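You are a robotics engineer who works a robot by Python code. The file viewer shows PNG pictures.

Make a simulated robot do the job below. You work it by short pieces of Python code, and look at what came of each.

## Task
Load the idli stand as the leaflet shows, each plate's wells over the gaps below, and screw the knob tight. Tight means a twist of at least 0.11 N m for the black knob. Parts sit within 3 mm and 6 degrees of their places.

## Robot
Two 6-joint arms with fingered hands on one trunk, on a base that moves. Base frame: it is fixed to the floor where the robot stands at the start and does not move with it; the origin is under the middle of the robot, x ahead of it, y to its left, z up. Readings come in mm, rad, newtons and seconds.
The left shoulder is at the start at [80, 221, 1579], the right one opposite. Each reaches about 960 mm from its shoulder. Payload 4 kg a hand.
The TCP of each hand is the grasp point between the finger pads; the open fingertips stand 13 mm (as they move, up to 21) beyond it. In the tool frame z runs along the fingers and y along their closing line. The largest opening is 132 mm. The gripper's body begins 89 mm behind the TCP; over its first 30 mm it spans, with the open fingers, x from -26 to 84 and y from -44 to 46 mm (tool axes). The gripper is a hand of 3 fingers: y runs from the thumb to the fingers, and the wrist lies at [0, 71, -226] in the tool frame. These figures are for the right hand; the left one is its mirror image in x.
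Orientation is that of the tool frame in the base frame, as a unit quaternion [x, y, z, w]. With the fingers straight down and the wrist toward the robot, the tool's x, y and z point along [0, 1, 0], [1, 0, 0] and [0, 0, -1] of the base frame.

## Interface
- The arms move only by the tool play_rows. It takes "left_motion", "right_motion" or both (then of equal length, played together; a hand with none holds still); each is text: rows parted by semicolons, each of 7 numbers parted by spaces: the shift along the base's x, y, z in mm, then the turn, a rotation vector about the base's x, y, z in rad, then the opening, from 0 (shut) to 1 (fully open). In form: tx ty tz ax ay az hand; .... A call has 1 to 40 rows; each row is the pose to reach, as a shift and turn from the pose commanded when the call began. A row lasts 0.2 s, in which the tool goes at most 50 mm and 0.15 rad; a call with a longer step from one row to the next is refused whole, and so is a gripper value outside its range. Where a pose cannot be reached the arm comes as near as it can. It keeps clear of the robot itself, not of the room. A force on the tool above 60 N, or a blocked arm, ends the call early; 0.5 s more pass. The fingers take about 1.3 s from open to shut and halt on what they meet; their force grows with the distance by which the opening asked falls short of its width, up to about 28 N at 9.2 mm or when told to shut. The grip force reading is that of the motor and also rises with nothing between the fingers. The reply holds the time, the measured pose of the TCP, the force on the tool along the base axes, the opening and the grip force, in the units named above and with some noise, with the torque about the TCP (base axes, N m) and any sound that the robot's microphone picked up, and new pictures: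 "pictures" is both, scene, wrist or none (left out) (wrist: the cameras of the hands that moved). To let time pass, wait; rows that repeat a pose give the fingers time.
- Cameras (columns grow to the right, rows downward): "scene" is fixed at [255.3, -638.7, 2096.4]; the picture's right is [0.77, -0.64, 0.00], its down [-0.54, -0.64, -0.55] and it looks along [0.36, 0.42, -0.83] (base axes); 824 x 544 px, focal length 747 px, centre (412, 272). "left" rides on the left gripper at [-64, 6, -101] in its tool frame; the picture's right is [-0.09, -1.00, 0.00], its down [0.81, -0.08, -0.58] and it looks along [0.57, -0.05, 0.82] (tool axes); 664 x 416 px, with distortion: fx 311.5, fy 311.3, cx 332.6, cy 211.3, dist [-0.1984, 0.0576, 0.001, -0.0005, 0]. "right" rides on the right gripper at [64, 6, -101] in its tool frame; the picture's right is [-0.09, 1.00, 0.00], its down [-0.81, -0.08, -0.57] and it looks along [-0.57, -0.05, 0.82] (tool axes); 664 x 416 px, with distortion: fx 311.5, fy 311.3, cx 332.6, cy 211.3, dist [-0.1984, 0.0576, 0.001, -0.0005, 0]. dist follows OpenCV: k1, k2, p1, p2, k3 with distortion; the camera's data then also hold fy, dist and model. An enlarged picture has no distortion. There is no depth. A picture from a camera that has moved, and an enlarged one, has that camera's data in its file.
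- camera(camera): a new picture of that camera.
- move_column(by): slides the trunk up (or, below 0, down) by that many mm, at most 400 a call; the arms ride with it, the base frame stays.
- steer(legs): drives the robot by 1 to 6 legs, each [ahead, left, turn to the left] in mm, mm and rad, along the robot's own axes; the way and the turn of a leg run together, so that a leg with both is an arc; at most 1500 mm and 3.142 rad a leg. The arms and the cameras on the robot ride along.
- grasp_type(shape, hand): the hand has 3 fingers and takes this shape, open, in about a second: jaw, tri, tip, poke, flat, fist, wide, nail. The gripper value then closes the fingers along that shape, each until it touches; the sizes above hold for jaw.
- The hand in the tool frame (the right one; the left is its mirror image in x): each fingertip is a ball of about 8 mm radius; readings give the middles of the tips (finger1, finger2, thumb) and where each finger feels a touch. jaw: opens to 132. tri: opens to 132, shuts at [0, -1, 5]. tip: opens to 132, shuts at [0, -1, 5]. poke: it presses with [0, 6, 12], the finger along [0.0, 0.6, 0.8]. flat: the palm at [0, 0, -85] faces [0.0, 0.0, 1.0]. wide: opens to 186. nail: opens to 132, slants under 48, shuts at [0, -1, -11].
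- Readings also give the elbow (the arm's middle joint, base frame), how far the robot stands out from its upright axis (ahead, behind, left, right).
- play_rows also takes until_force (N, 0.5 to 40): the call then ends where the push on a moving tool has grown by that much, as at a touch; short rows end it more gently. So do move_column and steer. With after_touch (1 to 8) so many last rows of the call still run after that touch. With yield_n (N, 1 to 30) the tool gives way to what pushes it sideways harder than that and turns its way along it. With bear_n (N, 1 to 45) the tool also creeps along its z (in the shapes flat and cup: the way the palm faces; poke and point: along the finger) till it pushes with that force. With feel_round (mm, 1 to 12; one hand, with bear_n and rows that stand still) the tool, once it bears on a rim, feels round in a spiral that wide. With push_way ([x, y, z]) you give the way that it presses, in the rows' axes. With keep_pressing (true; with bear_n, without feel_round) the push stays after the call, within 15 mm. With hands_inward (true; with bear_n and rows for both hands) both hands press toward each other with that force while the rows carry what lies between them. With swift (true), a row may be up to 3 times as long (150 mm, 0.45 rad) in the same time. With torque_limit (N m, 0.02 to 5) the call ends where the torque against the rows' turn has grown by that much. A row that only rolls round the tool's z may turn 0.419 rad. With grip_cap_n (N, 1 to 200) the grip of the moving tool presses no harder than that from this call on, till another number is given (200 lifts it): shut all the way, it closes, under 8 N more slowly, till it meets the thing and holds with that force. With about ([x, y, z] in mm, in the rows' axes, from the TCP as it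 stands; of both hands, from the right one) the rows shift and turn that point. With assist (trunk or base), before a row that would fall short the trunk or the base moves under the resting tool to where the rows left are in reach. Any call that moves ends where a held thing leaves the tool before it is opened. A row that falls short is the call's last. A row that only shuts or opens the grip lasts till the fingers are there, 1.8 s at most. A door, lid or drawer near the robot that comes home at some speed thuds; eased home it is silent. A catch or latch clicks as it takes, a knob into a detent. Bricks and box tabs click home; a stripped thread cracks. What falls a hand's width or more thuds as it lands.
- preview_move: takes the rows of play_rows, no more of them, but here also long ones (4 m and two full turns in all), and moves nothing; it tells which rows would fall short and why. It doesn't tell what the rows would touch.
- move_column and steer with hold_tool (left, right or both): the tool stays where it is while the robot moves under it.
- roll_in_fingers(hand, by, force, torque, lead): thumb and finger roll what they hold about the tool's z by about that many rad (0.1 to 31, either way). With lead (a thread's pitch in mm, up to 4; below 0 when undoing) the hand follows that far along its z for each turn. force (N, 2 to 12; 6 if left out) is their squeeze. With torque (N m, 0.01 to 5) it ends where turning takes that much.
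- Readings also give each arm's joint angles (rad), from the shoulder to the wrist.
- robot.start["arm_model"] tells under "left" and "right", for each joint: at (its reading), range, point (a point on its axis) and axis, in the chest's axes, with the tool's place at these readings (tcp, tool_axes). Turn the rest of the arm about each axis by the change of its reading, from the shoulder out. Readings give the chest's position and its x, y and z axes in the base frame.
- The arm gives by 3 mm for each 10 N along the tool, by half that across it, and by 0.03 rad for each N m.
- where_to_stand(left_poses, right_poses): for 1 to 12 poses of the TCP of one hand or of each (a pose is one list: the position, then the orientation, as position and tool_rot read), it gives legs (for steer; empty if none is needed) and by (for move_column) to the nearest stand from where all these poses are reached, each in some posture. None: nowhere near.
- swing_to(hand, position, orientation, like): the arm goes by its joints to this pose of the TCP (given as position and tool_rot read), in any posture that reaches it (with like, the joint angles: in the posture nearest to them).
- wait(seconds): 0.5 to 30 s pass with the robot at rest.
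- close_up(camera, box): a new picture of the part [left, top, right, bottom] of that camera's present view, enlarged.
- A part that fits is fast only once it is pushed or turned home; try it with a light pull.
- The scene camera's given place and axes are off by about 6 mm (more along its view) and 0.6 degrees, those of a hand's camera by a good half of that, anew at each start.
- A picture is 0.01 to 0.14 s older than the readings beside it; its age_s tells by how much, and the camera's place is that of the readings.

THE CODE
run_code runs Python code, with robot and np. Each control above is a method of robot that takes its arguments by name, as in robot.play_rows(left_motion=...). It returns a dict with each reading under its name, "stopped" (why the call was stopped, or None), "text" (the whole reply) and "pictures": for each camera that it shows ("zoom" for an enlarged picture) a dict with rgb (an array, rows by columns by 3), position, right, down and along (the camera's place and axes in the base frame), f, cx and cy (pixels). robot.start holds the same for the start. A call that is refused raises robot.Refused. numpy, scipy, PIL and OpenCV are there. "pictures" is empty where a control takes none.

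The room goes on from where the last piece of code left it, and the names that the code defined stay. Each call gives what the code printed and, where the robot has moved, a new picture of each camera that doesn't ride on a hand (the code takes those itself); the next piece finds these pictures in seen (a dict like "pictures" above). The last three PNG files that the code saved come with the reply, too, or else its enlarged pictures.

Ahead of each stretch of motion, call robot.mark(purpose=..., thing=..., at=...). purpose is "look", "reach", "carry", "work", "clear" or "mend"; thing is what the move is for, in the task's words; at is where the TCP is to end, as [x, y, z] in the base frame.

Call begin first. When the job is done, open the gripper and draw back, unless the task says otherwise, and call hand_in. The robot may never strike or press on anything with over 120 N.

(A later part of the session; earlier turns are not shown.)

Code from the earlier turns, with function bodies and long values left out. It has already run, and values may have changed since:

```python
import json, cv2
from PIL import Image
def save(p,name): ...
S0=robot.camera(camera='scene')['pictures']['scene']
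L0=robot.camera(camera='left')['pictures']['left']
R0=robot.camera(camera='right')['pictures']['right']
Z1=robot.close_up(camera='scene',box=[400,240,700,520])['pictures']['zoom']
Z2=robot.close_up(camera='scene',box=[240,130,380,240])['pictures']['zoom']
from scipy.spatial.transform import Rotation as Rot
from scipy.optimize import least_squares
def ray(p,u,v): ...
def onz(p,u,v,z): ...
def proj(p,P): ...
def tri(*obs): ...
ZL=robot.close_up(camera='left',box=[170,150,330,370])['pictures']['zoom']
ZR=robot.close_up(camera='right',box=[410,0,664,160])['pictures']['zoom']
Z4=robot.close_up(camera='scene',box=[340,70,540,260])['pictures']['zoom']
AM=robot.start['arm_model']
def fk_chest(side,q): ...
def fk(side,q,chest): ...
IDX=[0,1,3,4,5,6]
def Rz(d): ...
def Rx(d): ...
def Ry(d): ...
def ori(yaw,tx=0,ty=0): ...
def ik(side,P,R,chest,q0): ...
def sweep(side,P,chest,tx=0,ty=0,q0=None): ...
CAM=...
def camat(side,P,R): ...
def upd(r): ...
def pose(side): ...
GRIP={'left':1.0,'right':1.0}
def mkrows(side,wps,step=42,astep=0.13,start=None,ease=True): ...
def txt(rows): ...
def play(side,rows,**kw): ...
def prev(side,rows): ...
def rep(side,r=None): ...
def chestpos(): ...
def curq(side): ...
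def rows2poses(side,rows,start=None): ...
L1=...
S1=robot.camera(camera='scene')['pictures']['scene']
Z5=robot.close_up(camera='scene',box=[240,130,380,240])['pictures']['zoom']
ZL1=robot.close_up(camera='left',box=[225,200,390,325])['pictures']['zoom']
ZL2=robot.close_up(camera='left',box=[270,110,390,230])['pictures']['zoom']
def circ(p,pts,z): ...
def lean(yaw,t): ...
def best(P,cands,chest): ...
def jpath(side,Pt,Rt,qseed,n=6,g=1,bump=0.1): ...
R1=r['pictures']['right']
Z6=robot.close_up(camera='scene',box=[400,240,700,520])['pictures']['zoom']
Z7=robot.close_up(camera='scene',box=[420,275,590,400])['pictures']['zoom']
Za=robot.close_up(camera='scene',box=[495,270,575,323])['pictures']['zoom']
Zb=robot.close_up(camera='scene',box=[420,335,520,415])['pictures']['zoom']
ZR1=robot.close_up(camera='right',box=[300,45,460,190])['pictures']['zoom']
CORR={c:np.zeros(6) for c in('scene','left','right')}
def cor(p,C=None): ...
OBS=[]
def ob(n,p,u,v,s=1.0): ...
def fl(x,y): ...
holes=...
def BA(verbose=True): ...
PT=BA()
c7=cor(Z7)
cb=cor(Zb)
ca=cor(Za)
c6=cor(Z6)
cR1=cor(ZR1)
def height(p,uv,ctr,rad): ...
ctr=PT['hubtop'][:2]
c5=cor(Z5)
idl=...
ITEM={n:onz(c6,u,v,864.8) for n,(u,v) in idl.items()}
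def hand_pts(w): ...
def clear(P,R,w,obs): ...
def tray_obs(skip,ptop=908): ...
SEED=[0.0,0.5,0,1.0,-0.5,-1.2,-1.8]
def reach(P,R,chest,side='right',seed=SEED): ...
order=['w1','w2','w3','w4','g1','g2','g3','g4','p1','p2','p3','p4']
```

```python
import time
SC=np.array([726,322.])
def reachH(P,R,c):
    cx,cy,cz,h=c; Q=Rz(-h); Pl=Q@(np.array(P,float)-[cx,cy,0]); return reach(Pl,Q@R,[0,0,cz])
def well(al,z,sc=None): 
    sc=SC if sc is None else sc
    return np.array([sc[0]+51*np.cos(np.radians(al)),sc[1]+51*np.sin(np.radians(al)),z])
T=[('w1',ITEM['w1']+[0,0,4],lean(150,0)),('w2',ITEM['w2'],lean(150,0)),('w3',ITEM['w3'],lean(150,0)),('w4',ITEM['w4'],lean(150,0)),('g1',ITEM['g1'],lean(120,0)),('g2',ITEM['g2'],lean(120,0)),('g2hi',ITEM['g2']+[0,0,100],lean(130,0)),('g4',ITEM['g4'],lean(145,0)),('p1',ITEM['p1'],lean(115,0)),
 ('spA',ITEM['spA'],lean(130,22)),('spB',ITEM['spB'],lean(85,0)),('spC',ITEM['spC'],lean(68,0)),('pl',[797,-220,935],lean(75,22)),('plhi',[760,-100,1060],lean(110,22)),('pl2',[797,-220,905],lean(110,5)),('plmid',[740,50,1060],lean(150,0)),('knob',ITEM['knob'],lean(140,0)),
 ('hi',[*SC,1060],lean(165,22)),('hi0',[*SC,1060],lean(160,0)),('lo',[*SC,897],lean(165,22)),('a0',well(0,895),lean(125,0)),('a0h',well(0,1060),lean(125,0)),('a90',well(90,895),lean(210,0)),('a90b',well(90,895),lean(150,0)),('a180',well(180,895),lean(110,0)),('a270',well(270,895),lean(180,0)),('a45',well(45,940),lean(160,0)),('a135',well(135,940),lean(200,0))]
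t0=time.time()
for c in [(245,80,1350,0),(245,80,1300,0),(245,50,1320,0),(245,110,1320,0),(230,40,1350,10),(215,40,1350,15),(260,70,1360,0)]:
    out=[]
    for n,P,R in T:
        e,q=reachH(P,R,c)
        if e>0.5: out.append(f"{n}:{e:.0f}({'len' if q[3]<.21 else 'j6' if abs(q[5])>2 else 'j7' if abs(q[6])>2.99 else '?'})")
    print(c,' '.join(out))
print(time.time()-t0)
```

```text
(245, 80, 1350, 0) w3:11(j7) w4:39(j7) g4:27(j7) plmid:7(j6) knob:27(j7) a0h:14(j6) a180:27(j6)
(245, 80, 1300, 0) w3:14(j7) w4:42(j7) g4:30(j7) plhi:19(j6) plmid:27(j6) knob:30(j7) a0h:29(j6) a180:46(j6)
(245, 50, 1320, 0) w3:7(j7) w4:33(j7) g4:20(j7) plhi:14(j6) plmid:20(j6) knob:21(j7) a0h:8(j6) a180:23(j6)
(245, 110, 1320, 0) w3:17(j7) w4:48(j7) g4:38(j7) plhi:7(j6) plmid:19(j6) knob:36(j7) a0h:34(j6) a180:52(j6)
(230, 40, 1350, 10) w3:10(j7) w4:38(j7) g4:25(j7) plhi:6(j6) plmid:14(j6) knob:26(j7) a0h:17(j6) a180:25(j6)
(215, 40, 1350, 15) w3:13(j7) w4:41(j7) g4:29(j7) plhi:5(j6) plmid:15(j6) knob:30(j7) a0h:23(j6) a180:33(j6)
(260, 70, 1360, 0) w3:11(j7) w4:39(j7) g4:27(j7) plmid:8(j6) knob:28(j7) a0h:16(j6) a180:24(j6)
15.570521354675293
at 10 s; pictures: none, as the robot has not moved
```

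```python
def _rot(a,t):
    K=np.array([[0,-a[2],a[1]],[a[2],0,-a[0]],[-a[1],a[0],0]]); return np.eye(3)+np.sin(t)*K+(1-np.cos(t))*K@K
def _sp1(a,u,v):
    u=u-a*(a@u); v=v-a*(a@v); return np.arctan2(a@np.cross(u,v),u@v)
KM={}
for side in('left','right'):
    m=AM[side]; ax=[np.array(a,float)/max(np.linalg.norm(a),1e-9) for a in m['axis']]; pt=np.array(m['point'],float); Rt=np.array(m['tool_axes']).T
    U,_,Vt=np.linalg.svd(Rt); Rt=U@Vt
    KM[side]=dict(ax=ax,pt=pt,Rt=Rt,wl=Rt.T@(pt[5]-np.array(m['tcp'])),at=np.array(m['at']),rg=np.array(m['range']))
def aik(side,P,R,chest,h=0):
    k=KM[side]; ax,pt,at=k['ax'],k['pt'],k['at']; Q=_rot(np.array([0,0,1.]),-np.radians(h))
    P=Q@(np.array(P,float)-chest); R=Q@R; W=P+R@k['wl']; S=pt[1]
    l1=np.linalg.norm(pt[3]-S); l2=np.linalg.norm(pt[5]-pt[3]); d=np.linalg.norm(W-S)
    if d>l1+l2: return None,-(d-l1-l2)/300-.1
    b0=_sp1(ax[3],pt[3]-S,pt[5]-pt[3]); b=np.arccos(np.clip((d*d-l1*l1-l2*l2)/(2*l1*l2),-1,1)); t4=b-b0
    R4=_rot(ax[3],t4); W1=pt[3]+R4@(pt[5]-pt[3])
    t1=_sp1(ax[0],pt[5]-S,W-S); R1=_rot(ax[0],t1); t2=_sp1(ax[1],W1-S,R1.T@(W-S))
    Ra=R1@_rot(ax[1],t2)@R4; Rw=Ra.T@R@k['Rt'].T
    v=Rw@ax[6]; c0=np.arccos(np.clip(ax[4]@ax[6],-1,1)); c1=np.arccos(np.clip(ax[4]@v,-1,1))
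    s=np.sign(_sp1(ax[5],ax[4],ax[6])); t6=s*(c1-c0); R6=_rot(ax[5],t6); t5=_sp1(ax[4],R6@ax[6],v)
    R7=(_rot(ax[4],t5)@R6).T@Rw; t7=_sp1(ax[6],ax[5],R7@ax[5])
    q=at+np.array([t1,t2,0,t4,t5,t6,t7]); q=(q+np.pi)%(2*np.pi)-np.pi
    mg=np.minimum(q-k['rg'][:,0],k['rg'][:,1]-q)[IDX].min()
    return q,min(mg,(l1+l2-d)/100)
print(aik('right',*pose('right'),chestpos()),curq('right'))
print(aik('left',*pose('left'),chestpos()),curq('left'))
def fmap(P,c,leans=(0,10,20)):
    s=[]
    for t in leans:
        ok=[y for y in range(-20,261,5) if aik('right',P,lean(y,t),np.array(c[:3],float),c[3])[1]>0.03]
        seg=[];
        for y in ok:
            if seg and seg[-1][1]==y-5: seg[-1][1]=y
            else: seg.append([y,y])
        s.append(f"{t}:"+','.join(f'{a}..{b}' for a,b in seg))
    return ' | '.join(s)
for c in [(240,50,1400,0),(240,20,1370,0),(220,60,1370,0)]:
    print(c)
    for n,P in [(n,ITEM[n]+[0,0,4]) for n in('w1','w2','w3','w4','g1','g2','g4','p1','p3','spA','spC','knob')]+[('pl',[797,-220,935]),('mid',[760,50,1060]),('hi',[*SC,1060]),('lo',[*SC,897])]+[(f'a{a}',well(a,895)) for a in(0,90,180,270)]+[(f'a{a}h',well(a,1050)) for a in(0,180)]:
        print('  ',n,fmap(P,c))
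```

```text
(array([ 0.033,  0.053,  0.   ,  2.319, -0.713, -1.839, -1.829]), np.float64(0.1681212247651931)) [ 0.028  0.047  0.     2.318 -0.712 -1.833 -1.817]
(array([ 0.944, -0.135,  0.   ,  2.518,  0.135, -1.594, -2.641]), np.float64(0.048077874504083074)) [ 0.955 -0.148  0.     2.519  0.145 -1.578 -2.649]
(240, 50, 1400, 0)
   w1 0:65..170,190..260 | 10:40..170,190..260 | 20:35..165,185..235
   w2 0:95..160,175..240 | 10:65..155,175..210 | 20:50..150,170..190
   w3 0:145..145,160..165 | 10:100..140 | 20:70..135
   w4 0:15..135,160..260 | 10:15..135,155..255 | 20:15..135,155..215
   g1 0:90..150,170..230 | 10:60..145,165..200 | 20:40..145,160..180
   g2 0:60..145,165..255 | 10:50..145,165..245 | 20:40..140,165..240
   g4 0:45..135,155..250 | 10:35..135,155..240 | 20:30..130,155..235
   p1 0:90..165,185..260 | 10:65..165,185..230 | 20:50..160,180..205
   p3 0:70..140,160..235 | 10:40..140,160..205 | 20:25..135,155..180
   spA 0:70..155,175..255 | 10:60..150,170..245 | 20:55..145,170..235
   spC 0:40..165,185..260 | 10:40..165,185..260 | 20:40..160,180..240
   knob 0:40..130,150..245 | 10:30..130,150..240 | 20:25..130,150..235
   pl 0:85..160,185..260 | 10:75..160,185..255 | 20:65..160,185..245
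   mid 0:145..190,220..260 | 10:130..195,225..260 | 20:120..200,230..260
   hi 0:135..215,245..260 | 10:130..220,245..260 | 20:125..220,245..260
   lo 0:130..220,240..260 | 10:105..220,240..260 | 20:90..215,235..260
   a0 0:155..215,235..260 | 10:125..215,235..260 | 20:105..210,230..250
   a90 0:165..225,240..260 | 10:135..220,240..260 | 20:115..220,235..255
   a180 0:-20..5,105..225,245..260 | 10:100..220,245..260 | 20:100..220,240..260
   a270 0:-20..5,85..215,240..260 | 10:100..215,235..260 | 20:95..215,235..260
   a0h 0:-20..-20,115..215,240..260 | 10:115..215,240..260 | 20:110..215,240..260
   a180h 0:145..220,245..260 | 10:140..225,250..260 | 20:130..225,250..260
(240, 20, 1370, 0)
   w1 0:55..175,195..260 | 10:50..175,195..260 | 20:50..170,190..245
   w2 0:85..160,180..255 | 10:55..160,180..225 | 20:40..155,175..205
   w3 0:110..145,165..205 | 10:75..145,160..180 | 20:55..140,160..165
   w4 0:40..140,160..260 | 10:35..140,160..260 | 20:30..135,160..245
   g1 0:70..150,170..250 | 10:45..150,170..220 | 20:30..145,165..195
   g2 0:70..150,170..250 | 10:60..150,170..240 | 20:50..145,170..235
   g4 0:55..140,160..245 | 10:45..140,160..235 | 20:40..135,160..230
   p1 0:80..170,190..260 | 10:55..165,185..245 | 20:45..165,185..220
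   p3 0:50..145,165..260 | 10:25..140,160..225 | 20:10..140,160..200
   spA 0:85..155,180..255 | 10:70..155,175..245 | 20:65..150,175..235
   spC 0:60..170,190..260 | 10:55..165,190..260 | 20:50..165,185..250
   knob 0:50..135,155..240 | 10:40..130,155..230 | 20:35..130,155..225
   pl 0:95..165,190..260 | 10:85..165,190..250 | 20:75..165,190..245
   mid 0:150..195,225..260 | 10:140..200,230..260 | 20:125..205,235..255
   hi 0:135..220,245..260 | 10:130..220,245..260 | 20:125..225,250..260
   lo 0:140..220,240..260 | 10:115..220,240..260 | 20:100..220,240..260
   a0 0:165..220,240..260 | 10:135..215,235..260 | 20:115..215,235..250
   a90 0:175..225,245..260 | 10:145..220,240..260 | 20:125..220,240..250
   a180 0:-20..-5,120..225,245..260 | 10:95..225,245..260 | 20:100..220,245..260
   a270 0:-20..-5,100..220,240..260 | 10:100..215,240..260 | 20:100..215,235..260
   a0h 0:130..215,240..260 | 10:105..220,240..260 | 20:110..220,245..260
   a180h 0:150..220,250..260 | 10:140..225,250..260 | 20:135..230,255..260
(220, 60, 1370, 0)
   w1 0:70..170,190..260 | 10:45..170,190..255 | 20:35..165,185..230
   w2 0:105..155,175..230 | 10:70..155,175..205 | 20:55..150,170..185
   w3 0: | 10:115..135 | 20:75..135
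   w4 0:10..135,160..260 | 10:20..135,155..245 | 20:15..135,155..210
   g1 0:95..150,170..220 | 10:65..145,165..195 | 20:45..145,160..175
   g2 0:65..145,170..250 | 10:55..145,165..240 | 20:45..145,165..235
   g4 0:50..135,160..245 | 10:40..135,155..240 | 20:30..135,155..235
   p1 0:95..165,185..255 | 10:70..165,180..225 | 20:50..160,180..205
   p3 0:75..140,160..225 | 10:45..140,160..195 | 20:30..135,155..175
   spA 0:75..150,175..250 | 10:65..150,175..240 | 20:55..150,170..235
   spC 0:50..165,185..260 | 10:40..165,185..260 | 20:40..160,185..235
   knob 0:40..130,155..245 | 10:35..130,155..235 | 20:25..130,150..235
   pl 0:90..160,185..260 | 10:80..160,185..250 | 20:70..160,190..245
   mid 0:145..190,220..260 | 10:135..195,225..255 | 20:120..200,230..250
   hi 0:140..215,240..260 | 10:135..220,245..260 | 20:125..220,245..260
   lo 0:120..220,240..260 | 10:95..215,240..260 | 20:85..215,235..260
   a0 0:150..215,235..260 | 10:120..215,235..260 | 20:100..210,230..250
   a90 0:155..220,240..260 | 10:130..220,240..260 | 20:110..215,235..255
   a180 0:-20..-5,110..220,245..260 | 10:110..220,240..260 | 20:105..220,240..260
   a270 0:-20..-15,105..215,235..260 | 10:105..215,235..260 | 20:100..210,235..260
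   a0h 0:115..215,235..260 | 10:120..215,240..260 | 20:115..215,240..260
   a180h 0:150..220,245..260 | 10:140..220,250..260 | 20:135..225,250..260
at 10 s; pictures: none, as the robot has not moved
```

```python
def grab(cam,box=None):
    if box is None: p=robot.camera(camera=cam)['pictures'][cam]
    else: p=robot.close_up(camera=cam,box=[int(round(b)) for b in box])['pictures']['zoom']
    p['cam']=cam; return p
def draw(p,polys,name,col=(255,255,0),flip=False,scale=1,pts=()):
    im=np.ascontiguousarray(p['rgb'].astype('uint8')).copy(); c=cor(p)
    if scale!=1: im=cv2.resize(im,None,fx=scale,fy=scale,interpolation=cv2.INTER_CUBIC)
    for P in polys:
        uv=(np.atleast_2d(proj(c,np.array(P,float)))+.5)*scale-.5
        cv2.polylines(im,[np.round(uv*16).astype(np.int32)],False,col,1,cv2.LINE_AA,4)
    for P in pts:
        uv=(proj(c,np.array(P,float))+.5)*scale-.5; cv2.drawMarker(im,tuple(int(round(x)) for x in uv),(255,0,0),cv2.MARKER_CROSS,9,1)
    if flip: im=im[::-1,::-1]
    Image.fromarray(im).save(name)
def ring(c,r,n=60): 
    t=np.linspace(0,2*np.pi,n); return np.c_[c[0]+r*np.cos(t),c[1]+r*np.sin(t),np.full(n,c[2])]
P,R=pose('right')
def tf(L): return P+np.array(L,float)@R.T
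Zh=grab('scene',[280,320,450,450])
polys=[tf([[-28,-44,z],[28,-44,z],[28,46,z],[-28,46,z],[-28,-44,z]]) for z in(-89,-138)]+[tf([[0,0,0],[0,0,-138],[0,71,-226]])]
draw(Zh,polys,'a.png',pts=tf([[64,6,-101],[0,-75,4.7],[12,74,5],[-12,74,5]]))
Zh2=Z2
P,R=np.array(robot.start['left_position']),Rot.from_quat(robot.start['left_tool_rot']).as_matrix()
polys=[tf([[-28,-44,z],[28,-44,z],[28,46,z],[-28,46,z],[-28,-44,z]]) for z in(-89,-138)]+[tf([[0,0,0],[0,0,-138],[0,71,-226]])]
draw(Z2,polys,'b.png',pts=tf([[-64,6,-101],[0,-75,4.7],[12,74,5],[-12,74,5]]))
```

```text
at 10 s; pictures: a.png, b.png
```

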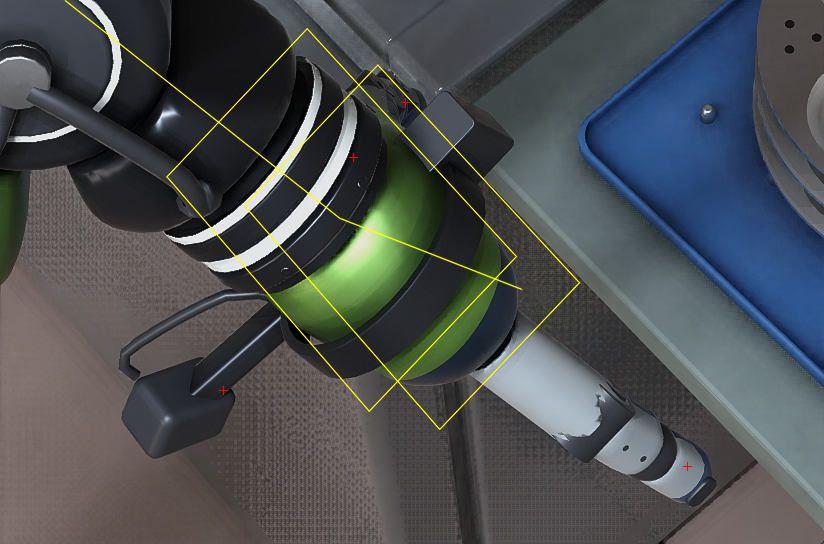

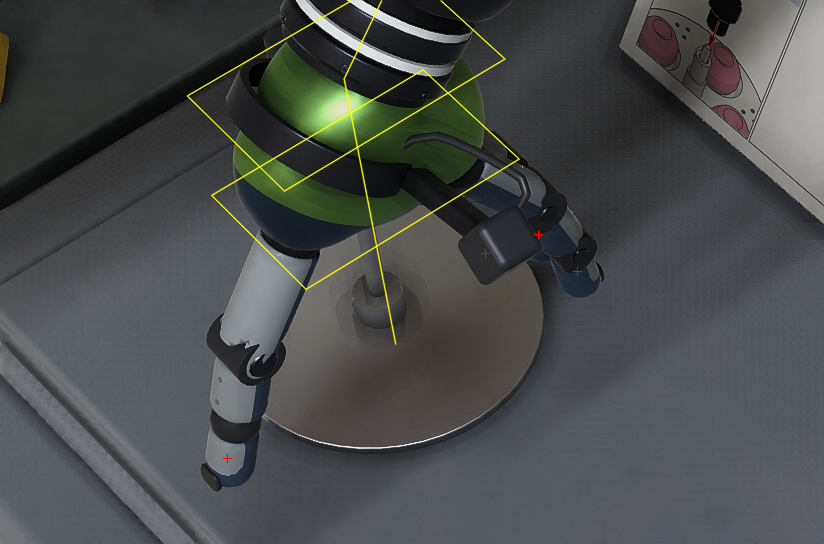

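```python
cL0=cor(L0); cS=cor(S1); cL1=cor(L1)
print('estop',tri((cL0,511,62),(cS,180,519)))
for z in(200,300): print('base front',onz(cL0,462,50,z),onz(cL0,474,50,z))
print('fridge door top',onz(cL0,408,190,845),onz(cL0,441,2,845),'handle',tri((cL1,364,58),(cS,188,228)), 'foot',onz(cS,370,493,0))
C=np.array([240,50,1390.])
res=[]
for yaw in range(-150,-85,5):
  for ty in range(10,55,5):
    for tx in (-15,-8,0,8,15):
      for d in (290,320,350):
        R=ori(yaw,tx,ty); al=R@CAM['left']['along']; al/=np.linalg.norm(al)
        for zt in (930,960):
          cam=np.array([712,327,zt])-al*d; P=cam-R@CAM['left']['p']
          q,m=aik('left',P,R,C)
          if m<0.08: continue
          tips=P+np.array([[12,74,5],[-12,74,5],[0,-75,4]])@R.T
          dist=np.hypot(tips[:,0]-712,tips[:,1]-327).min()
          if dist>195 and tips[:,2].min()>950: res.append((yaw,tx,ty,d,zt,P.round(),cam.round(),round(m,2),round(dist),round(np.degrees(np.arctan2(al[1],al[0]))),round(np.degrees(np.arcsin(-al[2])))))
print(len(res))
for x in sorted(res,key=lambda x:(x[3],x[-1]))[:40]: print(x)
```

```text
estop (array([156.151, 131.092, 269.282]), [1.3, 1.3])
base front [283.808 127.655 200.   ] [246.644 121.198 200.   ]
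base front [324.539 122.799 300.   ] [291.263 117.018 300.   ]
fridge door top [567.792 256.452 845.   ] [576.489  57.573 845.   ] handle (array([526.379, 439.88 , 813.735]), [5.7, 5.7]) foot [586.344 -42.333   0.   ]
79
(-140, -15, 50, 320, 960, array([579., 476., 975.]), array([501., 566., 992.]), np.float64(0.08), 203, -49, 6)
(-135, -15, 50, 320, 960, array([566., 464., 975.]), array([481., 546., 992.]), np.float64(0.12), 203, -44, 6)
(-130, -15, 50, 320, 960, array([555., 451., 975.]), array([463., 525., 992.]), np.float64(0.14), 203, -39, 6)
(-125, -15, 50, 320, 960, array([545., 436., 975.]), array([447., 503., 992.]), np.float64(0.17), 203, -34, 6)
(-120, -15, 50, 320, 960, array([536., 421., 975.]), array([432., 479., 992.]), np.float64(0.18), 203, -29, 6)
(-115, -15, 50, 320, 960, array([528., 406., 975.]), array([420., 454., 992.]), np.float64(0.12), 203, -24, 6)
(-150, 15, 45, 320, 960, array([598., 490., 987.]), array([ 529.,  584., 1011.]), np.float64(0.12), 203, -55, 9)
(-145, 15, 45, 320, 960, array([584., 479., 987.]), array([ 507.,  567., 1011.]), np.float64(0.1), 203, -50, 9)
(-140, 15, 45, 320, 960, array([571., 467., 987.]), array([ 487.,  549., 1011.]), np.float64(0.09), 203, -45, 9)
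(-135, 15, 45, 320, 960, array([560., 455., 987.]), array([ 468.,  528., 1011.]), np.float64(0.09), 203, -40, 9)
(-130, 15, 45, 320, 960, array([549., 441., 987.]), array([ 452.,  506., 1011.]), np.float64(0.1), 203, -35, 9)
(-125, 15, 45, 320, 960, array([540., 426., 987.]), array([ 437.,  483., 1011.]), np.float64(0.1), 203, -30, 9)
(-130, -8, 45, 320, 960, array([557., 450., 992.]), array([ 466.,  523., 1018.]), np.float64(0.09), 202, -39, 10)
(-125, -8, 45, 320, 960, array([547., 436., 992.]), array([ 450.,  501., 1018.]), np.float64(0.12), 202, -34, 10)
(-140, -15, 45, 320, 960, array([583., 477., 992.]), array([ 509.,  567., 1019.]), np.float64(0.12), 199, -50, 11)
(-135, -15, 45, 320, 960, array([571., 466., 992.]), array([ 489.,  549., 1019.]), np.float64(0.16), 199, -45, 11)
(-130, -15, 45, 320, 960, array([559., 453., 992.]), array([ 471.,  529., 1019.]), np.float64(0.19), 199, -40, 11)
(-125, -15, 45, 320, 960, array([549., 439., 992.]), array([ 454.,  507., 1019.]), np.float64(0.19), 199, -35, 11)
(-120, -15, 45, 320, 960, array([540., 424., 992.]), array([ 439.,  484., 1019.]), np.float64(0.12), 199, -30, 11)
(-135, -8, 40, 320, 960, array([ 572.,  462., 1008.]), array([ 491.,  542., 1045.]), np.float64(0.11), 197, -44, 15)
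(-130, -8, 40, 320, 960, array([ 561.,  449., 1008.]), array([ 473.,  522., 1045.]), np.float64(0.15), 197, -39, 15)
(-125, -8, 40, 320, 930, array([551., 436., 978.]), array([ 457.,  500., 1015.]), np.float64(0.12), 197, -34, 15)
(-125, -8, 40, 320, 960, array([ 551.,  436., 1008.]), array([ 457.,  500., 1045.]), np.float64(0.08), 197, -34, 15)
(-120, -8, 40, 320, 930, array([542., 421., 978.]), array([ 443.,  478., 1015.]), np.float64(0.08), 197, -29, 15)
(-115, 8, 50, 350, 960, array([498., 412., 974.]), array([387., 454., 989.]), np.float64(0.1), 235, -21, 5)
(-130, -15, 50, 350, 960, array([532., 469., 978.]), array([440., 544., 995.]), np.float64(0.1), 231, -39, 6)
(-125, -15, 50, 350, 960, array([520., 453., 978.]), array([422., 520., 995.]), np.float64(0.11), 231, -34, 6)
(-120, -15, 50, 350, 960, array([510., 436., 978.]), array([406., 494., 995.]), np.float64(0.12), 231, -29, 6)
(-115, -15, 50, 350, 960, array([501., 418., 978.]), array([393., 466., 995.]), np.float64(0.12), 231, -24, 6)
(-150, 15, 45, 350, 960, array([581., 514., 992.]), array([ 511.,  608., 1015.]), np.float64(0.13), 231, -55, 9)
(-145, 15, 45, 350, 960, array([565., 502., 992.]), array([ 488.,  590., 1015.]), np.float64(0.12), 231, -50, 9)
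(-140, 15, 45, 350, 960, array([550., 488., 992.]), array([ 466.,  569., 1015.]), np.float64(0.11), 231, -45, 9)
(-135, 15, 45, 350, 960, array([537., 473., 992.]), array([ 445.,  547., 1015.]), np.float64(0.12), 231, -40, 9)
(-130, 15, 45, 350, 960, array([525., 458., 992.]), array([ 427.,  523., 1015.]), np.float64(0.13), 231, -35, 9)
(-125, 15, 45, 350, 960, array([514., 441., 992.]), array([ 411.,  497., 1015.]), np.float64(0.11), 231, -30, 9)
(-140, -15, 45, 350, 960, array([564., 500., 997.]), array([ 490.,  590., 1024.]), np.float64(0.08), 227, -50, 11)
(-135, -15, 45, 350, 960, array([550., 486., 997.]), array([ 468.,  570., 1024.]), np.float64(0.12), 227, -45, 11)
(-130, -15, 45, 350, 960, array([537., 472., 997.]), array([ 448.,  547., 1024.]), np.float64(0.15), 227, -40, 11)
(-125, -15, 45, 350, 960, array([525., 456., 997.]), array([ 430.,  524., 1024.]), np.float64(0.17), 227, -35, 11)
(-120, -15, 45, 350, 960, array([514., 439., 997.]), array([ 414.,  498., 1024.]), np.float64(0.12), 227, -30, 11)
at 10 s; pictures: none, as the robot has not moved
```

```python
robot.mark(purpose='reach',thing='plate',at=[737,-247,1029])
r=upd(robot.move_column(by=-190)); rep('right',r)
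r=upd(robot.steer(legs=[[236,52,0]])); rep('right',r); rep('left',r); print(r['robot x, y, heading'],r['stands out'])
R2=grab('right'); save(R2,'a.png'); L2=grab('left'); save(L2,'b.png')
```

```text
stopped: None | pos [ 499.2 -300.  1029.2] F [0.4, 0.2, 0.0] T [0.0, 0.01, 0.0] open 131.9 grip 0.0 q [ 0.03  0.04  0.    2.32 -0.71 -1.83 -1.82] chest [0.9, -0.3, 1390.9]
stopped: None | pos [ 734.5 -248.2 1028.4] F [0.4, 0.5, -0.8] T [-0.01, -0.01, 0.01] open 131.9 grip 0.1 q [ 0.03  0.04  0.    2.32 -0.71 -1.83 -1.82] chest [237.0, 51.7, 1390.3]
stopped: None | pos [ 574.  509. 1027.] F [-1.1, 0.1, 0.4] T [-0.02, -0.01, -0.03] open 132.1 grip 0.1 q [ 0.96 -0.15  0.    2.52  0.14 -1.57 -2.65] chest [237.0, 51.7, 1390.3]
[236.2, 52.0, 0.0] [522.0, 290.0, 539.0, 386.0]
at 15 s; pictures: scene, a.png, b.png
```

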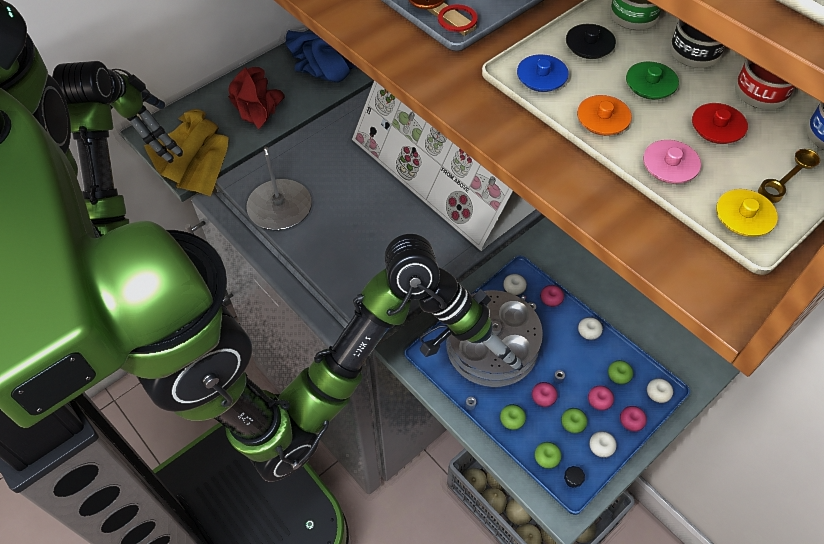

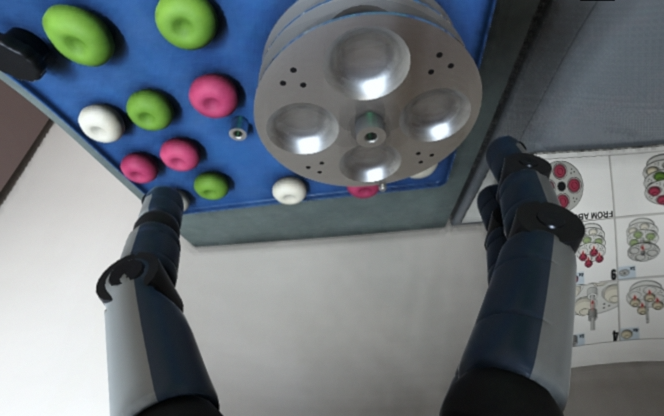

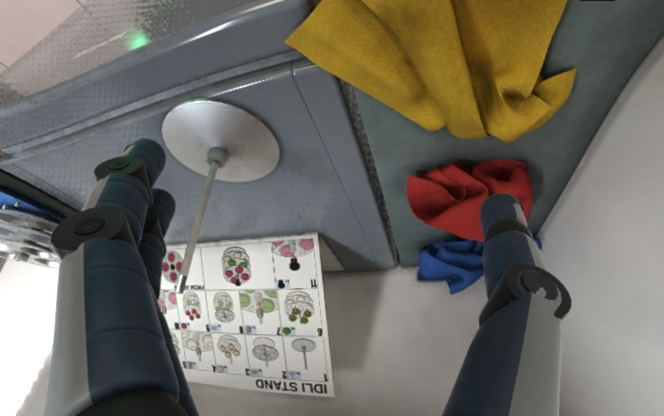

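```python
ZR2=grab('right',[225,10,495,200]); draw(ZR2,[ring(PT['hubtop'],11),ring([797.2,-220,921.3],85.2)],'a.png',pts=[PT[f'h{i}'] for i in range(12)]+[PT['spB'],PT['pinT']],scale=2)
ZL3=grab('left',[150,90,300,310]); draw(ZL3,[],'b.png',pts=[PT['rodtop'],PT['rodbase']],scale=2)
def darkblob(p,uv,r=9):
    g=p['rgb'].astype(float).mean(2); u,v=uv
    for _ in range(3):
        x0,y0=int(round(u)),int(round(v))
        if x0-r<0 or y0-r<0 or x0+r+1>g.shape[1] or y0+r+1>g.shape[0]: return None
        w=g[y0-r:y0+r+1,x0-r:x0+r+1]; bg=np.median(w); m=np.clip((bg-w)-0.35*(bg-w.min()),0,None)
        if w.min()>0.6*bg: return None
        ys,xs=np.mgrid[-r:r+1,-r:r+1]; u,v=x0+(m*xs).sum()/m.sum(),y0+(m*ys).sum()/m.sum()
    return u,v
for i in range(12):
    uv=proj(cor(ZR2),PT[f'h{i}']); d=darkblob(ZR2,uv); print(i,uv,d)
```

```text
0 [429.639 325.546] (np.float64(432.1218392447235), np.float64(325.1790744826231))
1 [457.266 328.186] (np.float64(459.16687811425527), np.float64(327.57467777226174))
2 [434.665 342.56 ] (np.float64(436.96056710660514), np.float64(341.76905754879886))
3 [462.132 156.175] (np.float64(464.77313159896426), np.float64(157.65136186463724))
4 [504.876 140.86 ] (np.float64(507.0965735525538), np.float64(141.54985509516723))
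5 [481.493 117.648] (np.float64(484.6482483256054), np.float64(119.01988936793298))
6 [206.837 190.037] (np.float64(211.52037003264783), np.float64(190.9484142735052))
7 [187.399 157.923] (np.float64(191.87362161973834), np.float64(158.95997398570375))
8 [166.504 186.069] (np.float64(172.1011203915236), np.float64(186.12908541700514))
9 [245.091 345.532] (np.float64(248.0499716288866), np.float64(345.3601304109484))
10 [240.632 363.381] (np.float64(244.12438455558436), np.float64(362.45432754599636))
11 [219.746 353.775] (np.float64(222.76031333648245), np.float64(353.2560620374744))
at 15 s; pictures: a.png, b.png
```

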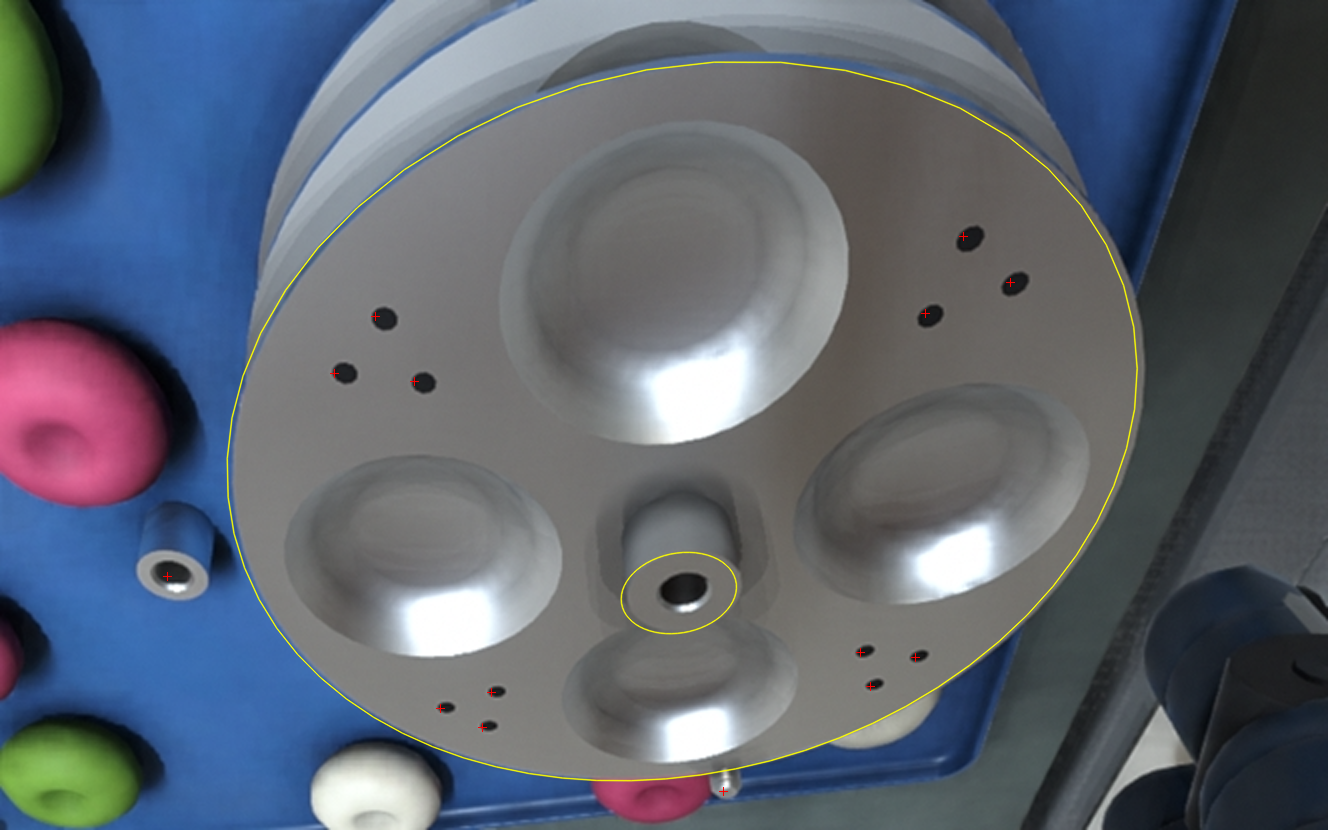

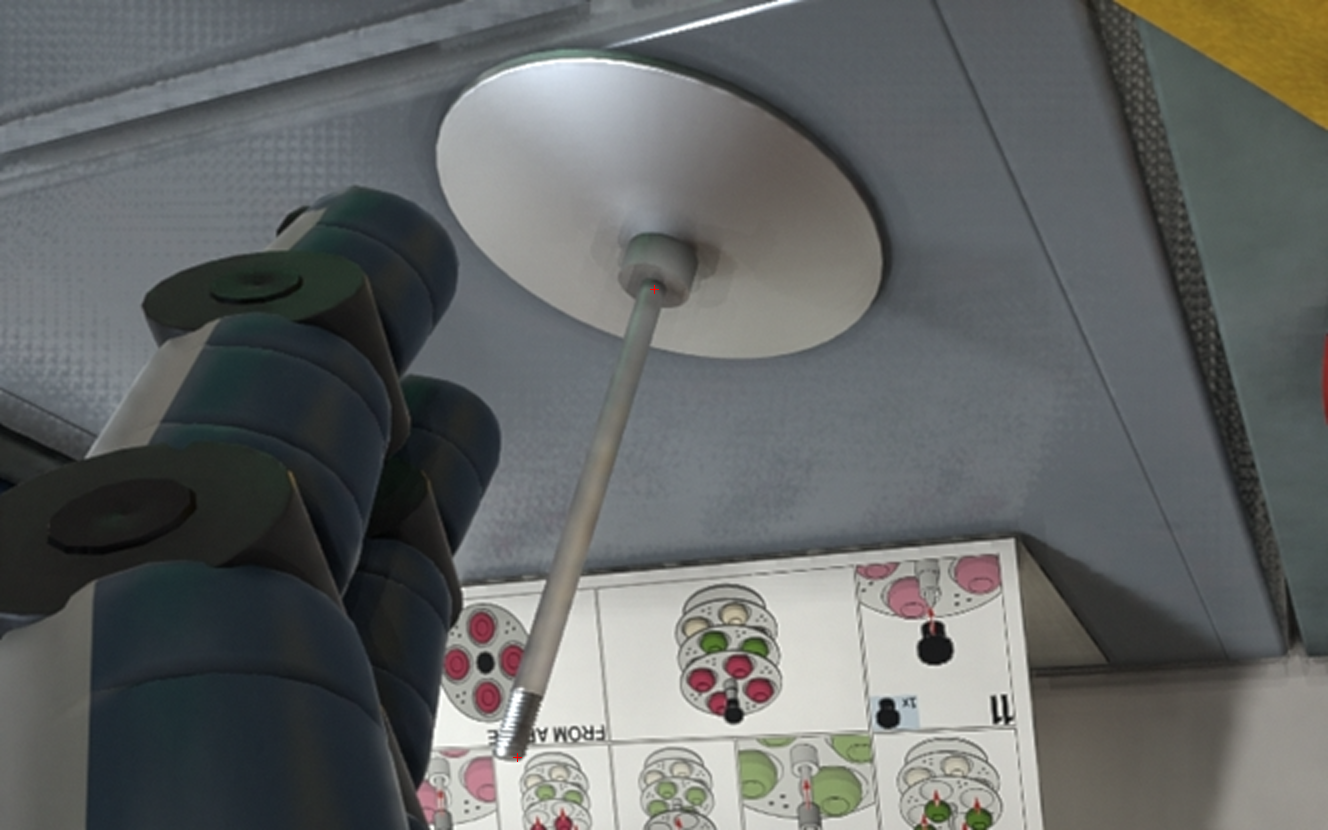

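```python
for i in range(12):
    d=darkblob(ZR2,proj(cor(ZR2),PT[f'h{i}'])); ob(f'h{i}',ZR2,*d,1.0)
def h2(x,y): return (x+.5)/2-.5,(y+.5)/2-.5
ob('hubtop',ZR2,*h2(683,593),1.5); ob('spB',ZR2,*h2(173,575),1.5); ob('pinT',ZR2,*h2(726,790),2)
ob('rodtop',ZL3,*h2(510,754),2); ob('rodbase',ZL3,*h2(653,287),3); ob('leafBL',ZL3,*h2(1016,535),2)
PT=BA()
for n in('hubtop','spA','spB','pinT','rodtop','rodbase','h0','h3','h6','h9'): print(n,PT[n].round(1))
H=np.array([PT[f'h{i}'] for i in range(12)]); hc=H.mean(0); print(hc, np.hypot(*(H-hc)[:,:2].T).round(1), (np.degrees(np.arctan2((H-hc)[:,1],(H-hc)[:,0]))%90).round(1))
def tipz(y): return 13-(abs(y)-41)**2/136
def hand_cloud(w):
    y=w/2+8; out=[]
    for x,s in ((12,1),(-12,1),(0,-1)):
        pts=[np.array([x,s*y,tipz(y)]),np.array([x,s*(max(y,25)+14),-35.]),np.array([x,s*36,-85.])]
        for a in np.linspace(0,1,6): out.append((pts[0]+(pts[1]-pts[0])*a,8+3*a))
        for a in np.linspace(0,1,5)[1:]: out.append((pts[1]+(pts[2]-pts[1])*a,12))
    for yy in np.linspace(-30,32,7):
        for x in(-14,14):
            for z in (-103,-120,-138): out.append((np.array([x,yy,z]),14))
    for z in(-160,-180): out.append((np.array([0,(-z-138)*.8,z]),38))
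    out+=[(np.array([70,6,-110.]),20),(np.array([45,6,-120.]),10),(np.array([60,6,-140.]),8)]
    return np.array([o[0] for o in out]),np.array([o[1] for o in out])
hand_pts=hand_cloud
def tcp_for(pinch,R,off): return np.array(pinch,float)-R@np.array(off,float)
OFFI=[0,0.7,12.2]
def well_plan(al,zs,neigh,sc,yaws=range(100,226,5),leans=(-8,0,8,14)):
    res=[]
    obs=[(*sc,4,850,1024),(*sc,11,850,zs+16)]+[(*well(a,0,sc)[:2],23,zs,zs+16) for a in neigh]
    for t in leans:
        for y in yaws:
            R=lean(y,t); P=tcp_for(well(al,zs+9+12*abs(np.sin(np.radians(t))),sc),R,OFFI)
            m=min(aik('right',P,R,chestpos())[1],aik('right',P+[0,0,1045-zs],R,chestpos())[1])
            if m<0.04: continue
            c=min(clear(P+[0,0,dz],R,56,obs) for dz in(0,15,30,50,80))
            res.append((min(c,16)-0.35*abs(t)-0.01*y,y,t,round(c,1),round(m,2)))
    return max(res)[1:] if res else None
for phi in (0,15,30,45,60,75):
    print(phi,[(phi+k*90,well_plan(phi+k*90,884.5,[],SC),well_plan(phi+k*90,884.5,[phi+k*90+90,phi+k*90-90],SC)) for k in range(4)])
```

```text
scene [-0.658 -2.758 -2.257] [ 0.478 -0.147  0.509]
left [ 1.328 -2.187  0.612] [ 0.669 -0.027  0.075]
right [ 0.848 -1.587 -3.648] [-0.101  0.386 -0.186]
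rms 0.38939114993088814 [('cntR', 'scene', [-2.9, 0.9])]
hubtop [ 798.2 -218.9  934.8]
spA [ 688.3 -278.1  868.9]
spB [ 846.8 -344.5  868.2]
pinT [ 885.8 -203.9  923.4]
rodtop [ 695.1  333.1 1023.4]
rodbase [695.1 332.5 873.7]
h0 [ 838.7 -174.9  919.5]
h3 [ 754.  -178.   919.7]
h6 [ 757.5 -262.9  919.3]
h9 [ 842.3 -259.7  919.1]
[ 798.204 -218.811  919.345] [59.7 72.4 71.7 60.2 72.1 72.  60.  72.  72.1 60.2 71.9 72.1] [47.3 52.  42.3 47.2 41.9 52.  47.3 42.2 52.2 47.2 52.  42.2]
0 [(0, (145, 0, np.float64(-1.7), np.float64(0.06)), (145, 0, np.float64(-1.7), np.float64(0.06))), (90, (155, 0, np.float64(11.9), np.float64(0.05)), (160, 0, np.float64(7.7), np.float64(0.1))), (180, (215, -8, np.float64(10.6), np.float64(0.1)), (155, 8, np.float64(4.5), np.float64(0.12))), (270, (160, 0, np.float64(16.1), np.float64(0.15)), (190, 0, np.float64(14.3), np.float64(0.34)))]
15 [(15, (155, 0, np.float64(1.4), np.float64(0.08)), (155, 0, np.float64(1.4), np.float64(0.08))), (105, (165, 0, np.float64(12.6), np.float64(0.24)), (175, 0, np.float64(7.7), np.float64(0.34))), (195, (150, 8, np.float64(17.0), np.float64(0.07)), (155, 0, np.float64(1.5), np.float64(0.06))), (285, (175, 0, np.float64(16.1), np.float64(0.28)), (205, 0, np.float64(14.3), np.float64(0.18)))]
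30 [(30, (160, 0, np.float64(7.1), np.float64(0.07)), (165, 0, np.float64(4.6), np.float64(0.13))), (120, (170, -8, np.float64(16.4), np.float64(0.1)), (190, 0, np.float64(7.7), np.float64(0.42))), (210, (150, 8, np.float64(26.5), np.float64(0.06)), (145, 14, np.float64(8.0), np.float64(0.07))), (300, (190, 0, np.float64(16.1), np.float64(0.39)), (215, 8, np.float64(13.7), np.float64(0.06)))]
45 [(45, (170, 0, np.float64(9.9), np.float64(0.14)), (180, 0, np.float64(4.6), np.float64(0.24))), (135, (180, -8, np.float64(17.0), np.float64(0.3)), (205, 0, np.float64(7.7), np.float64(0.33))), (225, (155, 0, np.float64(16.1), np.float64(0.06)), (145, 14, np.float64(15.9), np.float64(0.07))), (315, (205, 0, np.float64(16.1), np.float64(0.19)), (180, 0, np.float64(4.6), np.float64(0.36)))]
60 [(60, (185, 0, np.float64(9.9), np.float64(0.28)), (195, 0, np.float64(4.6), np.float64(0.36))), (150, (195, -8, np.float64(17.0), np.float64(0.36)), (220, 0, np.float64(7.7), np.float64(0.09))), (240, (155, 0, np.float64(19.1), np.float64(0.07)), (160, 0, np.float64(14.3), np.float64(0.11))), (330, (215, 8, np.float64(17.9), np.float64(0.06)), (195, 0, np.float64(4.6), np.float64(0.35)))]
75 [(75, (200, 0, np.float64(9.9), np.float64(0.4)), (210, 0, np.float64(4.6), np.float64(0.24))), (165, (210, -8, np.float64(17.0), np.float64(0.2)), (220, 0, np.float64(2.5), np.float64(0.08))), (255, (150, 0, np.float64(17.4), np.float64(0.05)), (175, 0, np.float64(14.3), np.float64(0.23))), (345, (215, 0, np.float64(7.1), np.float64(0.04)), (210, 0, np.float64(4.6), np.float64(0.13)))]
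at 15 s; pictures: none, as the robot has not moved
```

```python
for phi,zs in ((55,884.5),(10,932),(55,979.5),(60,884.5),(15,932)):
    print(phi,zs,[(phi+k*90,well_plan(phi+k*90,zs,[],SC,leans=(-8,0,8)),well_plan(phi+k*90,zs,[phi+k*90+90,phi+k*90-90],SC,leans=(-8,0,8))) for k in range(4)])
def play2(rl,rr,**kw):
    n=max(len(rl),len(rr))
    def res(r,g0):
        r0=np.vstack([np.r_[np.zeros(6),g0],r]); t=np.linspace(0,len(r),n+1)[1:]
        return np.array([np.interp(t,np.arange(len(r0)),r0[:,k]) for k in range(7)]).T
    rl=res(rl,GRIP['left']); rr=res(rr,GRIP['right'])
    r=upd(robot.play_rows(left_motion=txt(rl),right_motion=txt(rr),**kw)); GRIP['left']=float(rl[-1][6]); GRIP['right']=float(rr[-1][6]); return r
def margins(side,rows): return [round(float(aik(side,P,R,chestpos())[1]),2) for P,R in rows2poses(side,rows)]
Rg=lean(105,21); hub=np.array([798.2,-218.8,919.4]); OFFH=[0,1.7,8.7]
Pg=tcp_for(hub+[0,0,13.3],Rg,OFFH); print(Pg)
rr=mkrows('right',[(Pg+[0,0,28],Rg,36/132)]); print(margins('right',rr))
for yaw,tx,ty,P in ((-128,-8,30,[560,490,1030]),(-128,0,32,[565,495,1020]),(-125,-8,33,[555,470,1025]),(-130,-8,36,[560,470,1015])):
    R=ori(yaw,tx,ty); c=camat('left',np.array(P,float),R)
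    print(aik('left',P,R,chestpos()),proj(c,[[695,333,1023],[695,333,855],[726,322,1060],[726,322,855]]).round().tolist(),c['position'].round())
```

```text
55 884.5 [(55, (180, 0, np.float64(9.9), np.float64(0.23)), (190, 0, np.float64(4.6), np.float64(0.32))), (145, (190, -8, np.float64(17.0), np.float64(0.34)), (215, 0, np.float64(7.7), np.float64(0.17))), (235, (155, 0, np.float64(18.2), np.float64(0.07)), (155, 0, np.float64(14.3), np.float64(0.07))), (325, (210, 0, np.float64(14.2), np.float64(0.11)), (190, 0, np.float64(4.6), np.float64(0.43)))]
10 932 [(10, (125, 8, np.float64(12.4), np.float64(0.07)), (145, 0, np.float64(4.6), np.float64(0.15))), (100, (145, 0, np.float64(16.7), np.float64(0.14)), (180, 0, np.float64(14.3), np.float64(0.4))), (190, (150, 8, np.float64(13.8), np.float64(0.07)), (160, 0, np.float64(4.0), np.float64(0.1))), (280, (165, 0, np.float64(17.9), np.float64(0.2)), (200, 0, np.float64(14.3), np.float64(0.26)))]
55 979.5 [(55, (140, 0, np.float64(36.5), np.float64(0.07)), (140, 0, np.float64(12.5), np.float64(0.07))), (145, (190, 0, np.float64(16.7), np.float64(0.37)), (220, 0, np.float64(11.2), np.float64(0.09))), (235, (155, 0, np.float64(38.4), np.float64(0.07)), (155, 0, np.float64(14.3), np.float64(0.07))), (325, (210, 0, np.float64(17.9), np.float64(0.11)), (190, 0, np.float64(4.6), np.float64(0.43)))]
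60 884.5 [(60, (185, 0, np.float64(9.9), np.float64(0.28)), (195, 0, np.float64(4.6), np.float64(0.36))), (150, (195, -8, np.float64(17.0), np.float64(0.36)), (220, 0, np.float64(7.7), np.float64(0.09))), (240, (155, 0, np.float64(19.1), np.float64(0.07)), (160, 0, np.float64(14.3), np.float64(0.11))), (330, (215, 8, np.float64(17.9), np.float64(0.06)), (195, 0, np.float64(4.6), np.float64(0.35)))]
15 932 [(15, (125, 8, np.float64(16.1), np.float64(0.07)), (150, 0, np.float64(4.6), np.float64(0.18))), (105, (150, 0, np.float64(16.7), np.float64(0.17)), (185, 0, np.float64(14.3), np.float64(0.42))), (195, (155, 0, np.float64(13.3), np.float64(0.06)), (165, 0, np.float64(4.0), np.float64(0.14))), (285, (170, 0, np.float64(17.9), np.float64(0.25)), (205, 0, np.float64(14.3), np.float64(0.18)))]
[ 795.628 -221.249  940.822]
[0.24, 0.32, 0.4]
(array([ 1.095, -0.041,  0.   ,  2.428,  0.51 , -1.802, -2.834]), np.float64(0.13790248327194776)) [[278.0, 274.0], [314.0, 141.0], [282.0, 316.0], [321.0, 157.0]] [ 478.  557. 1086.]
(array([ 1.132, -0.137,  0.   ,  2.444,  0.567, -1.612, -2.925]), np.float64(0.077157389409936)) [[269.0, 282.0], [287.0, 140.0], [278.0, 322.0], [296.0, 155.0]] [ 476.  557. 1072.]
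(array([ 1.111, -0.132,  0.   ,  2.479,  0.523, -1.742, -2.79 ]), np.float64(0.08632277243092323)) [[286.0, 268.0], [321.0, 129.0], [288.0, 310.0], [327.0, 146.0]] [ 467.  533. 1075.]
(array([ 1.136, -0.125,  0.   ,  2.412,  0.621, -1.724, -2.853]), np.float64(0.14922199406446657)) [[298.0, 271.0], [332.0, 126.0], [302.0, 312.0], [339.0, 142.0]] [ 475.  542. 1059.]
at 15 s; pictures: none, as the robot has not moved
```

```python
rl=mkrows('left',[([560,490,1030],ori(-128,-8,30),1)],step=25,astep=0.07)
rr=mkrows('right',[(Pg+[0,0,26],Rg,34/132)],step=18,astep=0.07)
robot.mark(purpose='reach',thing='plate',at=list(Pg))
r=play2(rl,rr); rep('right',r); rep('left',r); print(r['right_fingertips'], Pg+[0,0,26])
R3=grab('right'); 
ZR3=grab('right',[180,20,490,220])
P,R=pose('right'); tips=P+np.array(r['right_fingertips'])@R.T
draw(ZR3,[ring(hub+[0,0,15.4],11)],'a.png',pts=[PT[f'h{i}'] for i in range(12)]+list(tips),scale=2)
L3=grab('left'); draw(L3,[],'b.png',pts=[PT['rodtop'],PT['rodbase']])
```

```text
stopped: None | pos [ 793.9 -221.5  967.2] F [0.0, 0.4, 0.1] T [-0.01, 0.01, 0.01] open 37.1 grip 7.3 q [ 0.01  0.1   0.    2.06 -0.58 -1.6  -1.9 ] chest [237.6, 53.2, 1390.1]
stopped: None | pos [ 558.2  490.  1030.8] F [-0.6, -0.9, 0.5] T [-0.05, 0.0, 0.01] open 132.1 grip 0.1 q [ 1.1  -0.06  0.    2.44  0.51 -1.79 -2.84] chest [237.6, 53.2, 1390.1]
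[[11.7, 25.4, 3.7], [-12.1, 25.3, 3.1], [0.3, -24.0, 3.3]] [ 795.628 -221.249  966.822]
at 17 s; pictures: scene, a.png, b.png
```

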